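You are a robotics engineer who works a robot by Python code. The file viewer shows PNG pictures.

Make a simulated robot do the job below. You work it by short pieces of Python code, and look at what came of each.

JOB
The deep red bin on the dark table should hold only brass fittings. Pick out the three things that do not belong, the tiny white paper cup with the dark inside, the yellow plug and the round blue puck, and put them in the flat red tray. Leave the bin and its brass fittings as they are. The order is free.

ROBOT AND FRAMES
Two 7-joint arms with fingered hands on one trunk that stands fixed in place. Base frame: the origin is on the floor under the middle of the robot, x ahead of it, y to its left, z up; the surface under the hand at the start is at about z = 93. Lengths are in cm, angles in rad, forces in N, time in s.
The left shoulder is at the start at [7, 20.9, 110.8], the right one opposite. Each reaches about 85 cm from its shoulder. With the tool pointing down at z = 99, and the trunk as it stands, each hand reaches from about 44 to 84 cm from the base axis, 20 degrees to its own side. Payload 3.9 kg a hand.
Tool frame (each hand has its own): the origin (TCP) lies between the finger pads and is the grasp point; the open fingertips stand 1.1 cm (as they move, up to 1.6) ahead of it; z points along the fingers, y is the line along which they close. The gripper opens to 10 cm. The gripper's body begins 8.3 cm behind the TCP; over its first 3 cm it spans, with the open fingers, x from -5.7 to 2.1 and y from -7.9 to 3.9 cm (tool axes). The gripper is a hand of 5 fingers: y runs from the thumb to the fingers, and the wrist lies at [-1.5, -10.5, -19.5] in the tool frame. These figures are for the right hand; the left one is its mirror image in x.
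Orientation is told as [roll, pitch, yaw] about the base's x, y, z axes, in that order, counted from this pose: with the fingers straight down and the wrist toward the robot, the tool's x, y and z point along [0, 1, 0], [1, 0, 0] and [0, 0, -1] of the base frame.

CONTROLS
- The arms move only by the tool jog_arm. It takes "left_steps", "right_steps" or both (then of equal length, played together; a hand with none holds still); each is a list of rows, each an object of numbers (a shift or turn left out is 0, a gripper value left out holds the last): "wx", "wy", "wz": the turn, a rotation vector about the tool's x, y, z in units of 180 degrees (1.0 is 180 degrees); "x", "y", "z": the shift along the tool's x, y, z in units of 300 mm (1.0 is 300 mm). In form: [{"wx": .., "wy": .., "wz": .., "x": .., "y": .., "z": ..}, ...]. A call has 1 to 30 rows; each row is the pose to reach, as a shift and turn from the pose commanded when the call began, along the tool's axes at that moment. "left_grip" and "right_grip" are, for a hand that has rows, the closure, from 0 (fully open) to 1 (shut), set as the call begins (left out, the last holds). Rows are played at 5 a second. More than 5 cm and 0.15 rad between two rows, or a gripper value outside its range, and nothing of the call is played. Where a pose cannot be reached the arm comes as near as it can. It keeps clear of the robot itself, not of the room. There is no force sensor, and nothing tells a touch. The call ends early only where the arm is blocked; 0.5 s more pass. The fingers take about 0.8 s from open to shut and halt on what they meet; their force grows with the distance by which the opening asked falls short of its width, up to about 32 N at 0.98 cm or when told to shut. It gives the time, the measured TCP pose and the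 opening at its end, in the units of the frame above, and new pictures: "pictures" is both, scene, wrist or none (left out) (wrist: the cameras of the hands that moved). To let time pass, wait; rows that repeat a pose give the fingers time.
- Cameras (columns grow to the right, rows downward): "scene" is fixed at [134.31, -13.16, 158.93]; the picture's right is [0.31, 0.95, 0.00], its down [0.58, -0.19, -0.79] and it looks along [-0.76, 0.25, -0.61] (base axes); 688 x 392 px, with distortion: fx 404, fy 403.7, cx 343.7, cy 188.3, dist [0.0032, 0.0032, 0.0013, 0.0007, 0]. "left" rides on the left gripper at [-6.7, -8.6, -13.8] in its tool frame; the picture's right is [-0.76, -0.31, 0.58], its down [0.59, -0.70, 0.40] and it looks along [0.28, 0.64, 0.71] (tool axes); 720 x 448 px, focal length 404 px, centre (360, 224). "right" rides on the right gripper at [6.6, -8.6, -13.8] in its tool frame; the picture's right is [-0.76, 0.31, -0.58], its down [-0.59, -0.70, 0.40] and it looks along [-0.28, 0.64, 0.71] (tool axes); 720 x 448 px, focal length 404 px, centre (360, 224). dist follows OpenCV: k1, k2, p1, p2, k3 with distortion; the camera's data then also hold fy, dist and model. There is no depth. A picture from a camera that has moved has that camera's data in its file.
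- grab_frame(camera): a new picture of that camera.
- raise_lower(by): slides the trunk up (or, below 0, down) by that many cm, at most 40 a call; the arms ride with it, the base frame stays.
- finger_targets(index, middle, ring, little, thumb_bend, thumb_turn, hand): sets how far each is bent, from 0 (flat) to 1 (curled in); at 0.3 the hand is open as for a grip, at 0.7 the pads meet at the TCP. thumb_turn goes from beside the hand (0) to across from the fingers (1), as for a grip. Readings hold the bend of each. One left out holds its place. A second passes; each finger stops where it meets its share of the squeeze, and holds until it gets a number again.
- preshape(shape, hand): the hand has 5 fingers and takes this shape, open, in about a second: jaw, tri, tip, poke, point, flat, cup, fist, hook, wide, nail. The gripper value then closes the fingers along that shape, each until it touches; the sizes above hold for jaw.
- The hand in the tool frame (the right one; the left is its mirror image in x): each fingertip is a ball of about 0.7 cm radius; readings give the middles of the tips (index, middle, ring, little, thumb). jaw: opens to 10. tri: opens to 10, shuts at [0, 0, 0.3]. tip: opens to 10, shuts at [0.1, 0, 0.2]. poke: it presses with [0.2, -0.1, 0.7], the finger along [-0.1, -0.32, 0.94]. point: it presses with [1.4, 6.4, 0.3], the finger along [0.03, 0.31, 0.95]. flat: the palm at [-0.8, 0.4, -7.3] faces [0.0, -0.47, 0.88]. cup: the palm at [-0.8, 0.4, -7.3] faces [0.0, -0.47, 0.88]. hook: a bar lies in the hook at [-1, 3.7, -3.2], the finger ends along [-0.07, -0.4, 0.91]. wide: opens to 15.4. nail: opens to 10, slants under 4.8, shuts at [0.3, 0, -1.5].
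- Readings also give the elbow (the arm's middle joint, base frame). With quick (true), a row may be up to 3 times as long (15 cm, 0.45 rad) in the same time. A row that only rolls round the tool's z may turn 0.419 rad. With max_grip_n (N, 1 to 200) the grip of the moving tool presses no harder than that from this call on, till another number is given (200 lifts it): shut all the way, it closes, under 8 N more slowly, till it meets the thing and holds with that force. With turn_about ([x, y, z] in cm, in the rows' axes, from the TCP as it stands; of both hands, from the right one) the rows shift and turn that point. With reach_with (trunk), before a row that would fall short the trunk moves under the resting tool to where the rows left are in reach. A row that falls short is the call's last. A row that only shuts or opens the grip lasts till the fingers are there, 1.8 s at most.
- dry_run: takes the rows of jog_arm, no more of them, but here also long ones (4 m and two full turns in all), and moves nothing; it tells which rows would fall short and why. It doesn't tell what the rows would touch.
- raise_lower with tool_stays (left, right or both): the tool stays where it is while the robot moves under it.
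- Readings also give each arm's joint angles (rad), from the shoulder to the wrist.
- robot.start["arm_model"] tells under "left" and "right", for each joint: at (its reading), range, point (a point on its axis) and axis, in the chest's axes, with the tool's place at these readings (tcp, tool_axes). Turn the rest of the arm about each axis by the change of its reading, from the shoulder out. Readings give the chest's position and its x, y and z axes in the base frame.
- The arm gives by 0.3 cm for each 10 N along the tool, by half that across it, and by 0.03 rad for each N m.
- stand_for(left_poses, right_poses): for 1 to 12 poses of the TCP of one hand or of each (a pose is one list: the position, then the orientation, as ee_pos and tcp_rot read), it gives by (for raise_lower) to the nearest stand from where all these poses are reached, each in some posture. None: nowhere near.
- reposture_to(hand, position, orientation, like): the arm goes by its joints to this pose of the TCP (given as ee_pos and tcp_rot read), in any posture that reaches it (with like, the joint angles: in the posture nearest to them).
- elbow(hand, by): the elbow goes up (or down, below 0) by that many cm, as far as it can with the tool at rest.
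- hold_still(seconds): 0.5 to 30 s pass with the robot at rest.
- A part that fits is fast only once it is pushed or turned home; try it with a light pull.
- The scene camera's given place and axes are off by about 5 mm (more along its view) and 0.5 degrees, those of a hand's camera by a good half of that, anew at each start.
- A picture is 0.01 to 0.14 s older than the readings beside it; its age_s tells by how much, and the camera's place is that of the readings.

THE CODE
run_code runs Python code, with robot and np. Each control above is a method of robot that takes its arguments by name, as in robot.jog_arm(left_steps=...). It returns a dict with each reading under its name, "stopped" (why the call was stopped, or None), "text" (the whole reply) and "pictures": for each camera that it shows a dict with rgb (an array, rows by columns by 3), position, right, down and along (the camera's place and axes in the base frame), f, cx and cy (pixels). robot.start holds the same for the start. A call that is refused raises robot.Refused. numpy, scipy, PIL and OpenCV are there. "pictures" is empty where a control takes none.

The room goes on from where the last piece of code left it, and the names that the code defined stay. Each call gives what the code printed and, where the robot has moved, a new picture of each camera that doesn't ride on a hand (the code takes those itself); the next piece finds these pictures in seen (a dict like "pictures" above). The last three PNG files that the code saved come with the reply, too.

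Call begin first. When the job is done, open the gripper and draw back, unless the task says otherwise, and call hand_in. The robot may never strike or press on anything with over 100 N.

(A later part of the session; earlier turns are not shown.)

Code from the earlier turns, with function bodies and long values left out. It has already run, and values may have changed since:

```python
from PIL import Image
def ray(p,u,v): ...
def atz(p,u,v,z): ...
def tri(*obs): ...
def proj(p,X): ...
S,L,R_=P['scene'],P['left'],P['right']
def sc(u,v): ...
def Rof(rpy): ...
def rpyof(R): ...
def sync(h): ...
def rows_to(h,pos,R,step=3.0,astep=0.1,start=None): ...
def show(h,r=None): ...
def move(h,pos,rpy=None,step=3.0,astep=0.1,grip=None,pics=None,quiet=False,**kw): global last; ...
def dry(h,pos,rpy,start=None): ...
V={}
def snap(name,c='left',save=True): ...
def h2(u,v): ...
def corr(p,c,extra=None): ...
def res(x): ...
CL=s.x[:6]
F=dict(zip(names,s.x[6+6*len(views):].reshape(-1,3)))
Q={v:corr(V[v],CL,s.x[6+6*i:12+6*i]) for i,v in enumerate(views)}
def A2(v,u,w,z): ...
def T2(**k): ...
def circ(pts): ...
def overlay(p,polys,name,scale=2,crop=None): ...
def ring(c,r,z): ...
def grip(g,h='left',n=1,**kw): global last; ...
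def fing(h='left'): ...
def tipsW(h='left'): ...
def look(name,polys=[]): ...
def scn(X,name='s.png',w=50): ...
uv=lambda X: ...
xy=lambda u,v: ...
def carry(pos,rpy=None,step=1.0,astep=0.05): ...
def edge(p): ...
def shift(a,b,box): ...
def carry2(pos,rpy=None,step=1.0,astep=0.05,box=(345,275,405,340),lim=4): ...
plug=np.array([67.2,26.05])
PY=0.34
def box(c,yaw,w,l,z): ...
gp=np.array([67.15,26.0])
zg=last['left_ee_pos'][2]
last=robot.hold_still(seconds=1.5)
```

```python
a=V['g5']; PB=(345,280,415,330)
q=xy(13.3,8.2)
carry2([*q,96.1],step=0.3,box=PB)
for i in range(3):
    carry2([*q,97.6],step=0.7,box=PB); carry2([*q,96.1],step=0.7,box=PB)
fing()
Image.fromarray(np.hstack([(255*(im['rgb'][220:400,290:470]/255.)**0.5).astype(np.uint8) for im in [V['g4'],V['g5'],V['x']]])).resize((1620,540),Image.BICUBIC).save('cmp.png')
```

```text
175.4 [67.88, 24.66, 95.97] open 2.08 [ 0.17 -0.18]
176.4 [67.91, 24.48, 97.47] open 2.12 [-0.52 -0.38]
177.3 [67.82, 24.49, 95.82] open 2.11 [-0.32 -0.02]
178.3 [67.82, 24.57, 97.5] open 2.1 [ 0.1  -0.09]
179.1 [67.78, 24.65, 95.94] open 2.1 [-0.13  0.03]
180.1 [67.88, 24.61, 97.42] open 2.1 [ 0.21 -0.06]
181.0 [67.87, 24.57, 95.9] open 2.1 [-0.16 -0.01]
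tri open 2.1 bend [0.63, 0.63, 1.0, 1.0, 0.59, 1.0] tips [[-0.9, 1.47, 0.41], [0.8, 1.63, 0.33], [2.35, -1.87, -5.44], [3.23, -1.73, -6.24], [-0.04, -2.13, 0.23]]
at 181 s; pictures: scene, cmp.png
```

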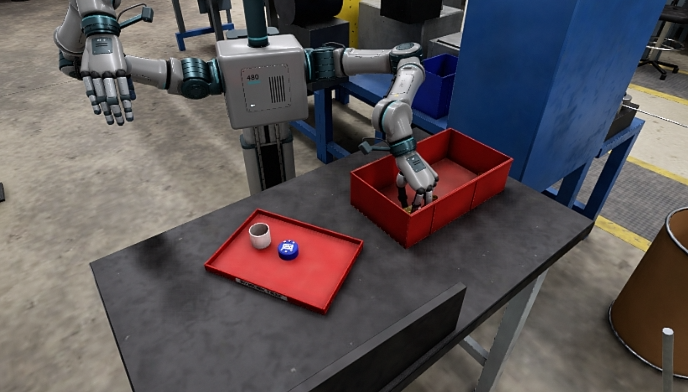

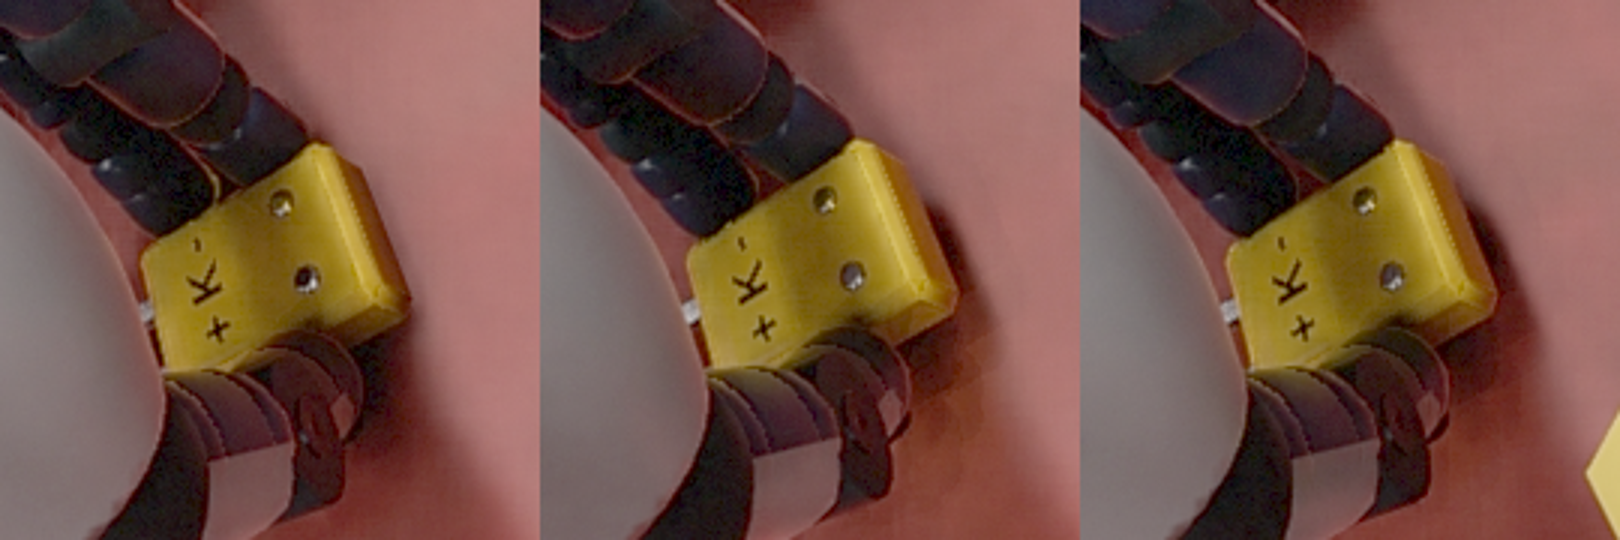

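```python
PB=(352,285,405,325)
carry2([*q,107],step=0.8,box=PB)
carry2([*xy(12,-6),107],[0,0,0.0],step=1.1,box=PB)
carry2([73.8,0.5,100],[0,0,-0.3],step=1.0,box=PB)
carry2([73.8,0.5,95.5],step=0.6,box=PB)
look('g6')
scn([73.8,0.5,98])
```

```text
184.4 [67.88, 24.55, 106.77] open 2.1 [ 0.86 -0.34]
187.5 [71.39, 10.71, 106.73] open 2.1 [0.03 0.2 ]
190.4 [73.87, 0.31, 99.81] open 2.1 [-0.7  -0.09]
192.5 [73.85, 0.37, 95.39] open 2.1 [-0.72 -0.03]
at 192 s; pictures: scene, g6.png, s.png
```

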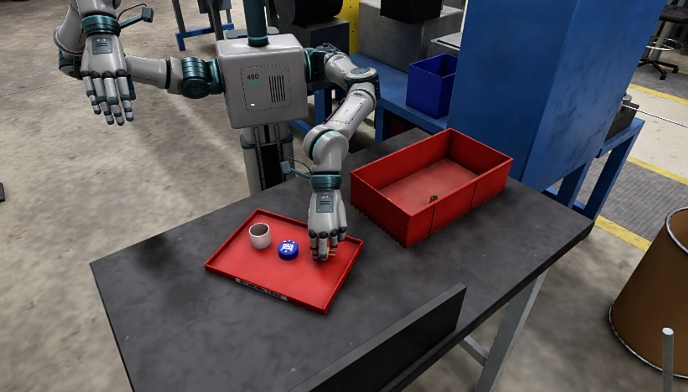

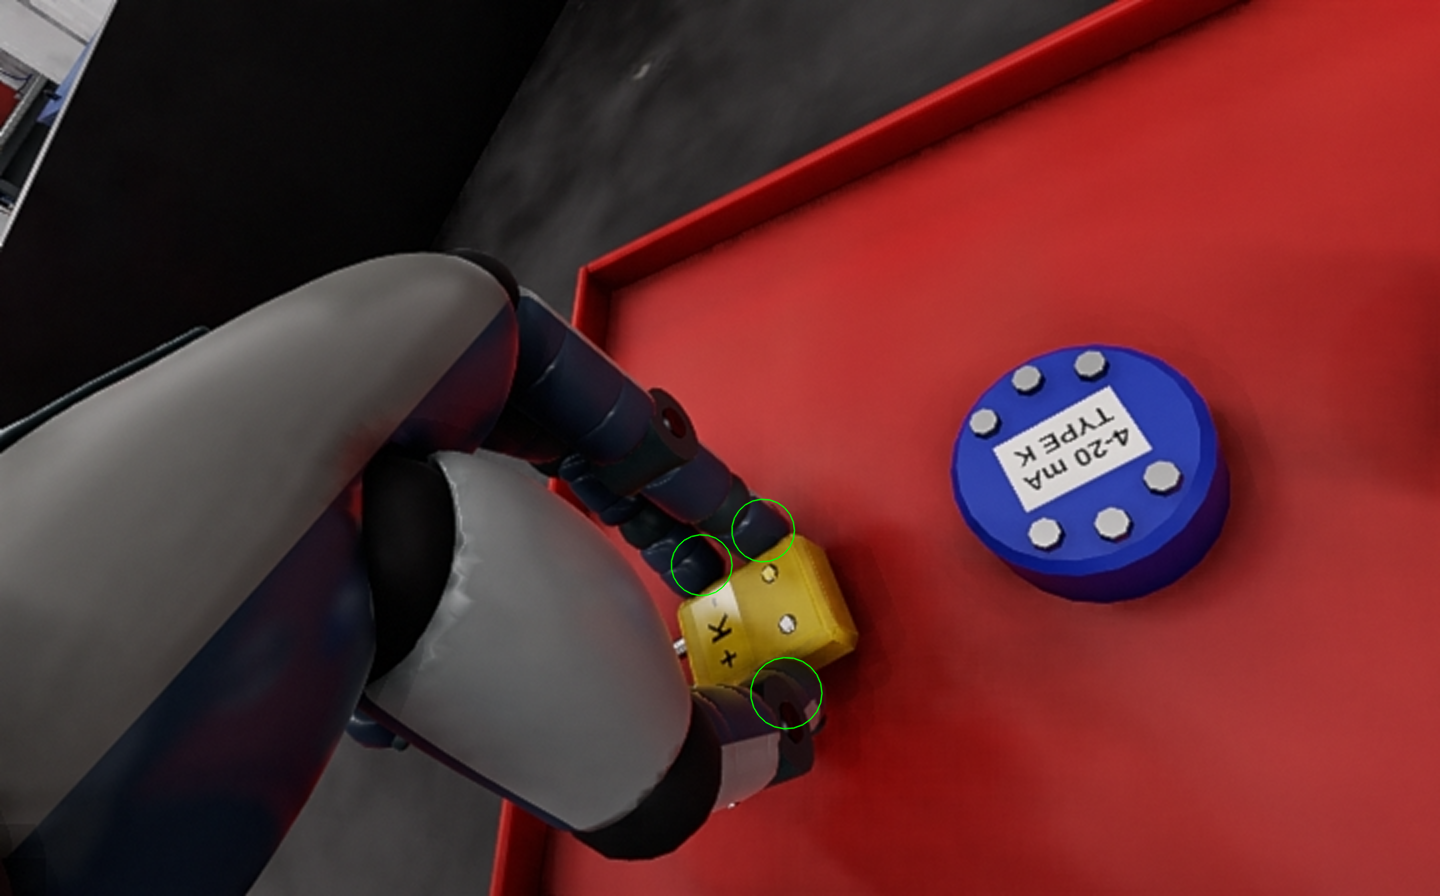

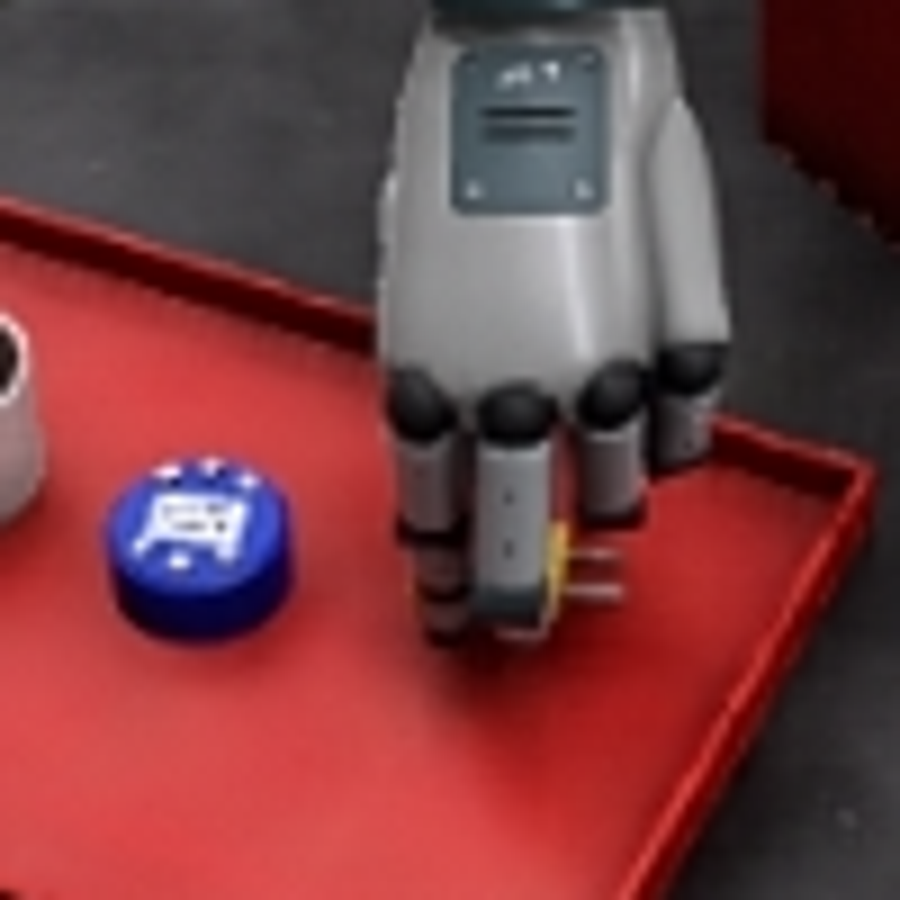

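```python
carry2([73.8,0.5,94.85],step=0.2,box=PB,lim=8)
grip(0.68); grip(0.5); fing()
move('left',[73.8,0.5,100],step=0.8)
move('left',[66,3,110],step=2)
look('f1')
move('left',[58,42,110],[0,0,-0.25],grip=0.0)
look('f2',[ring(F[k],0.9,97.15) for k in ['fitF','fitM','fitN']])
move('left',[53,36,112],[0,0,0.358])
look('f3',[ring(F[k],0.9,97.15) for k in ['fitF','fitM','fitN']])
```

```text
193.5 [73.77, 0.5, 94.8] open 2.1 [-0.98 -0.49]
tri open 4.91 bend [0.5, 0.5, 0.93, 0.96, 0.51, 1.0] tips [[-0.89, 3.18, 0.39], [0.83, 3.21, 0.25], [2.46, -1.78, -4.06], [3.25, -1.55, -4.9], [0.06, -3.34, 0.37]]
left t 197.6 pos [73.81, 0.43, 99.85] rot [0.002, -0.001, -0.301] open 4.91 elbow [35.52, 22.58, 115.68] q [1.761, 0.154, 1.484, 0.787, -1.285, -1.241, 0.726] stopped None
left t 199.5 pos [66.07, 2.91, 109.75] rot [0.004, -0.001, -0.299] open 4.91 elbow [32.67, 29.95, 120.81] q [1.953, 0.422, 1.532, 1.241, -1.192, -1.47, 0.99] stopped None
left t 202.8 pos [58.09, 41.7, 109.9] rot [-0.002, 0.002, -0.249] open 9.71 elbow [17.68, 47.64, 115.61] q [2.002, 1.265, 1.562, 1.4, -0.967, -1.606, 0.384] stopped None
left t 204.7 pos [53.11, 35.84, 111.82] rot [0.003, -0.003, 0.361] open 9.71 elbow [16.02, 47.63, 116.44] q [2.147, 1.295, 1.515, 1.82, -1.161, -1.943, 1.454] stopped None
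at 205 s; pictures: scene, f1.png, f2.png, f3.png
```

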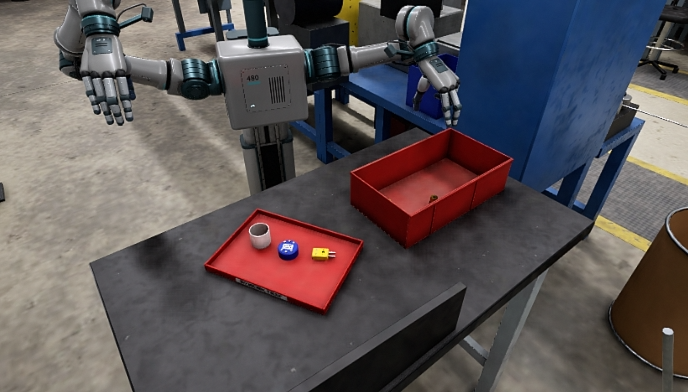

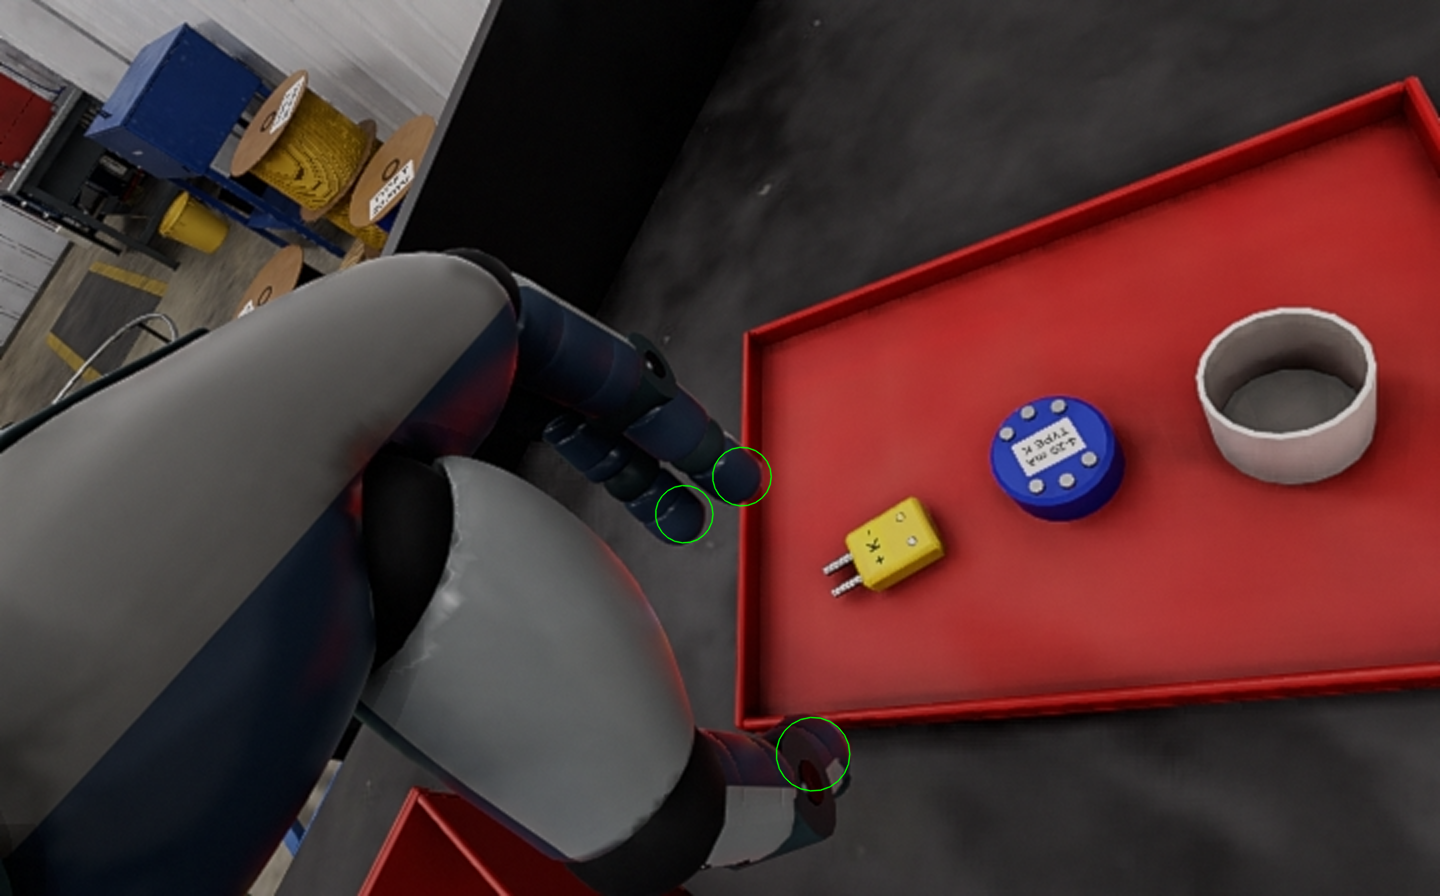

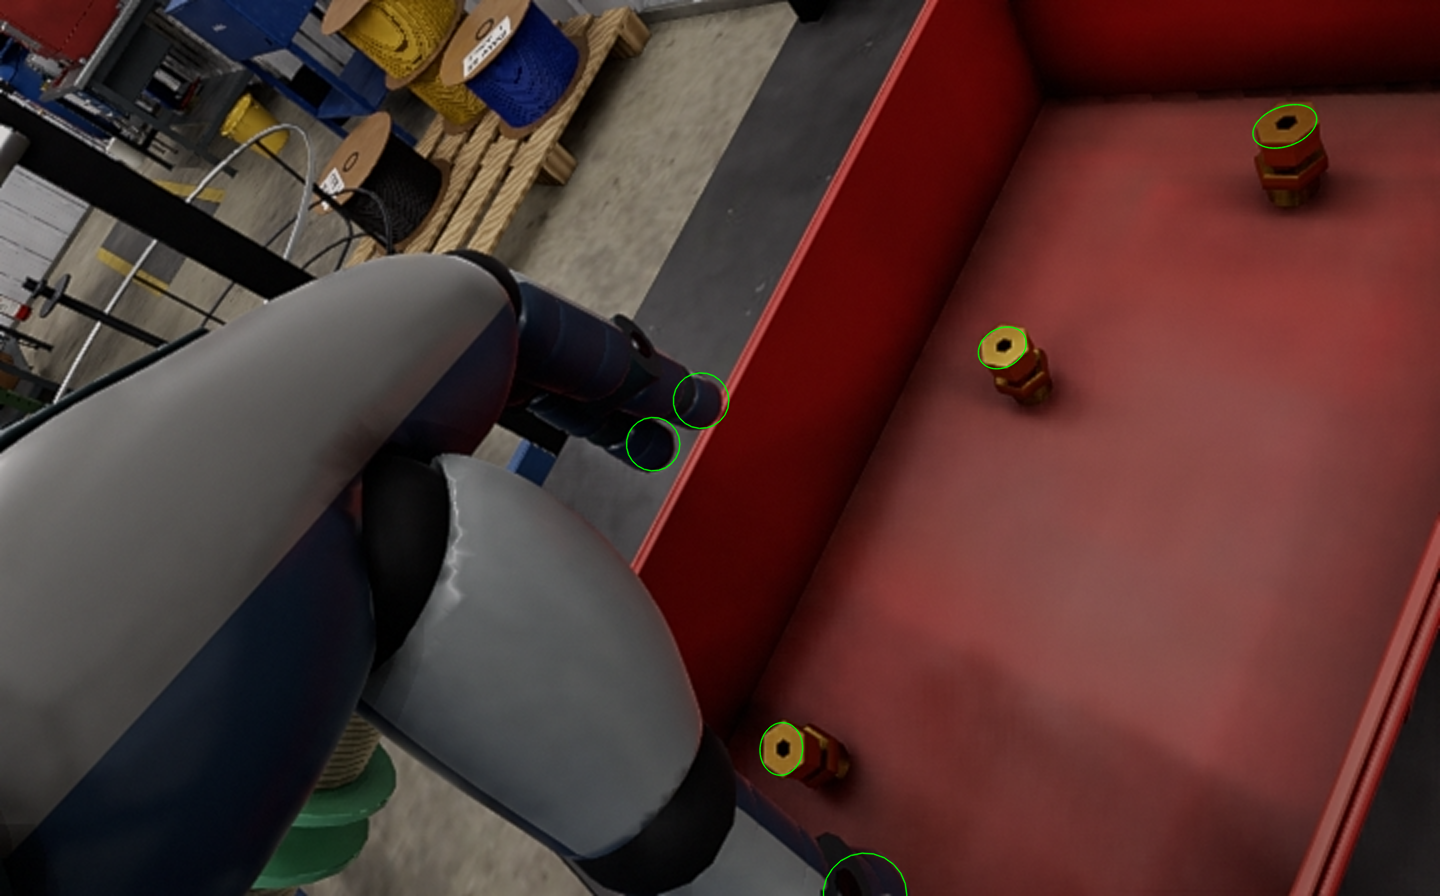

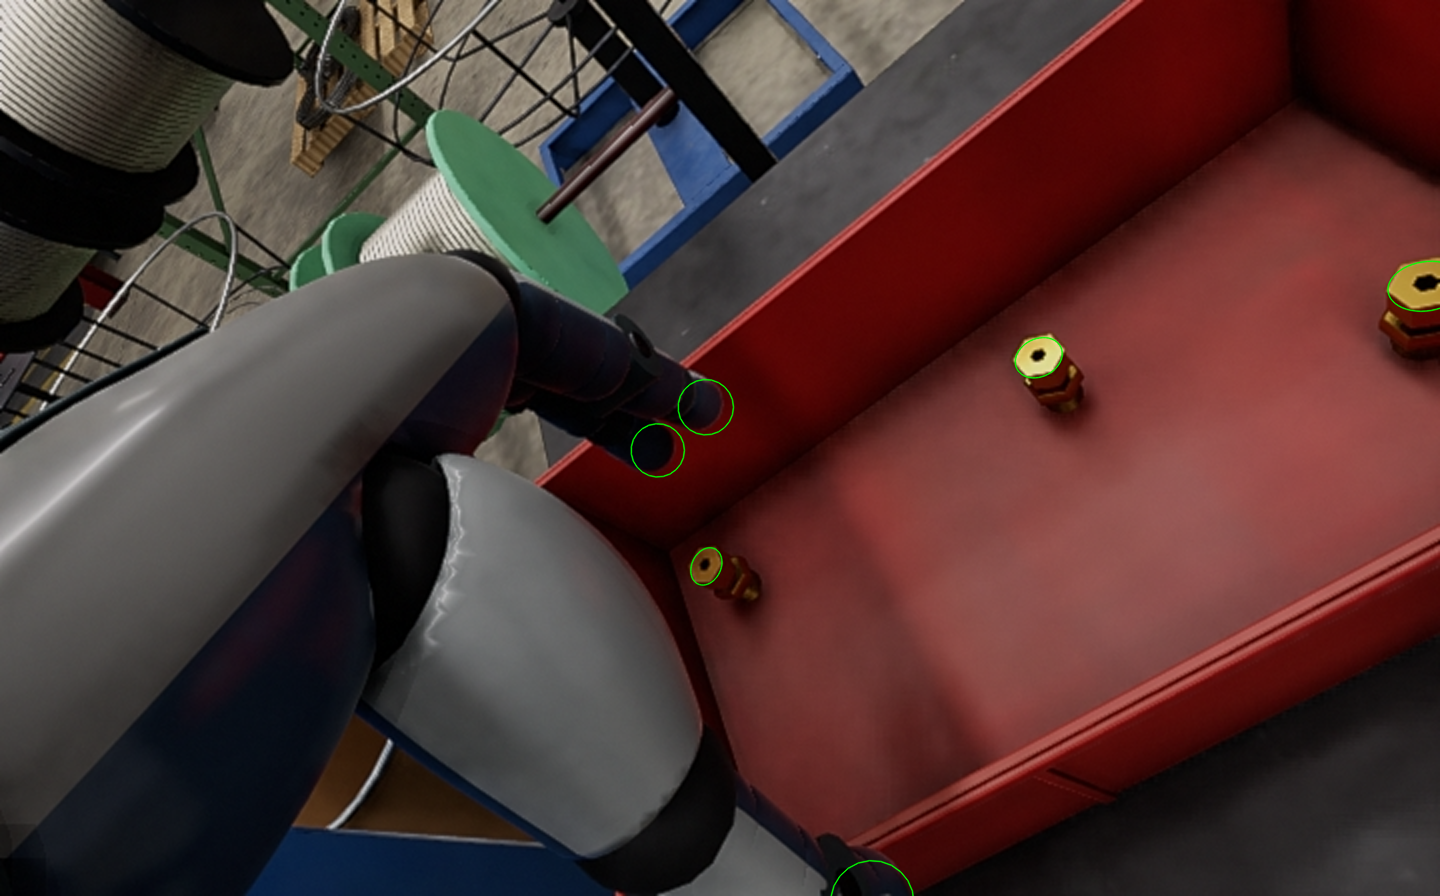

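```python
move('left',[44,38,120],[0,0,0.358],step=2)
last=robot.preshape(shape='jaw',hand='left'); fing(); show('right')
last=robot.hold_still(seconds=1)
s_=snap('Sf','scene',False)
Image.fromarray(np.vstack([S['rgb'][110:330,180:540],s_['rgb'][110:330,180:540]])).resize((900,1100),Image.BICUBIC).save('s.png')
```

```text
left t 206.5 pos [44.04, 37.99, 119.89] rot [0.005, -0.002, 0.356] open 9.71 elbow [12.77, 48.6, 116.38] q [2.405, 1.389, 1.56, 1.874, -0.792, -2.351, 1.613] stopped None
jaw open 9.83 bend [0.3, 0.3, 0.34, 0.39, 0.32, 0.98] tips [[-0.62, 5.54, 0.06], [1.16, 5.64, 0.42], [2.71, 5.08, 0.17], [4.28, 4.73, -1.69], [0.02, -5.85, 0.25]]
right t 207.4 pos [48.05, -32.06, 122.02] rot [-0.005, 0.0, -0.001] open 9.99 elbow [13.52, -46.84, 121.81] q [2.709, 1.201, 1.157, 1.728, -0.763, -1.946, 1.122] stopped None
at 208 s; pictures: scene, s.png
```

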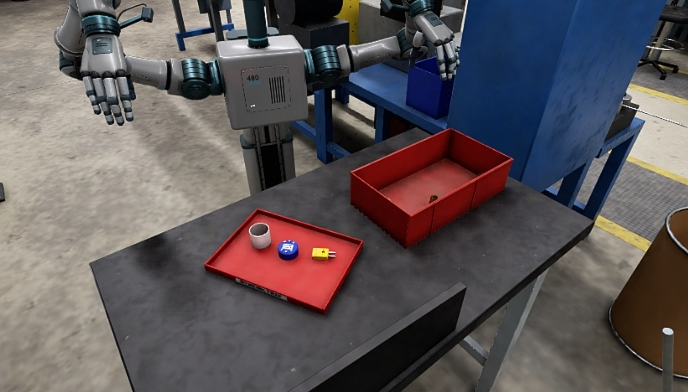

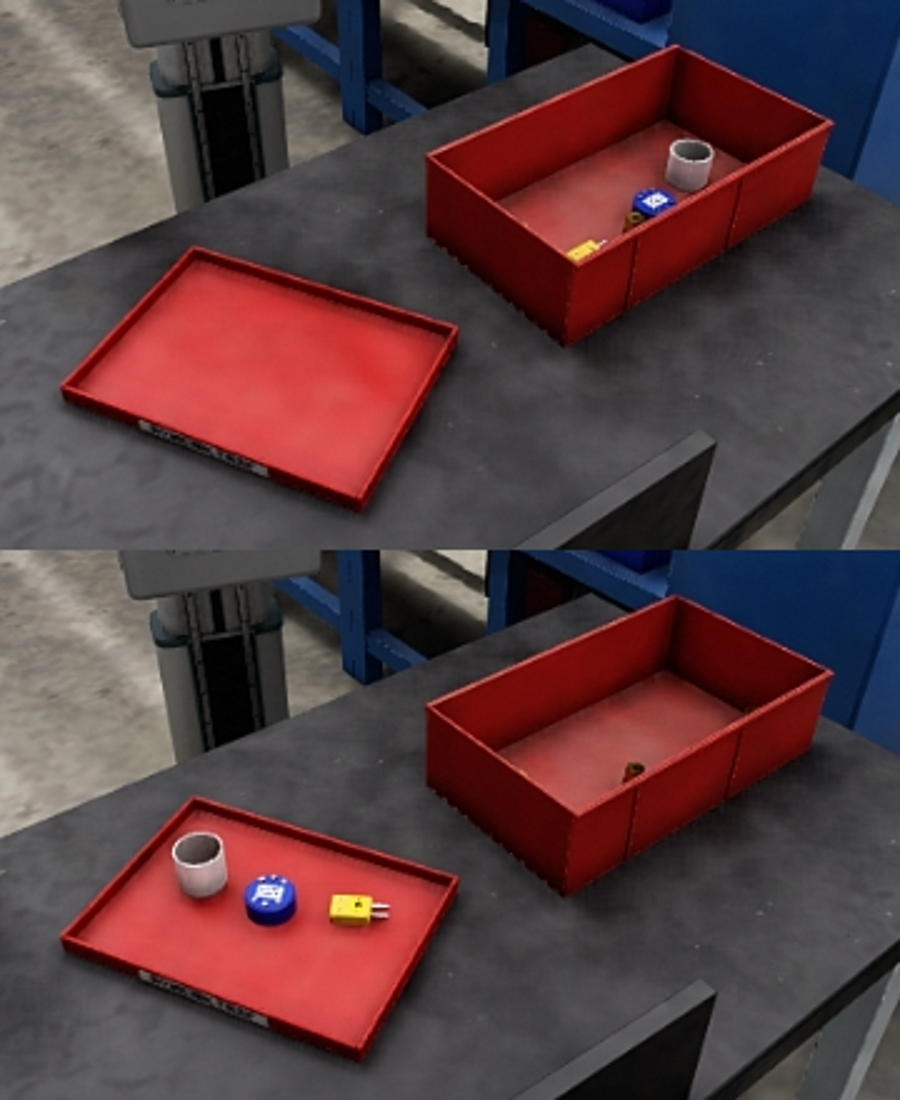

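Request:
hand_in()

```text
Handed in.
```

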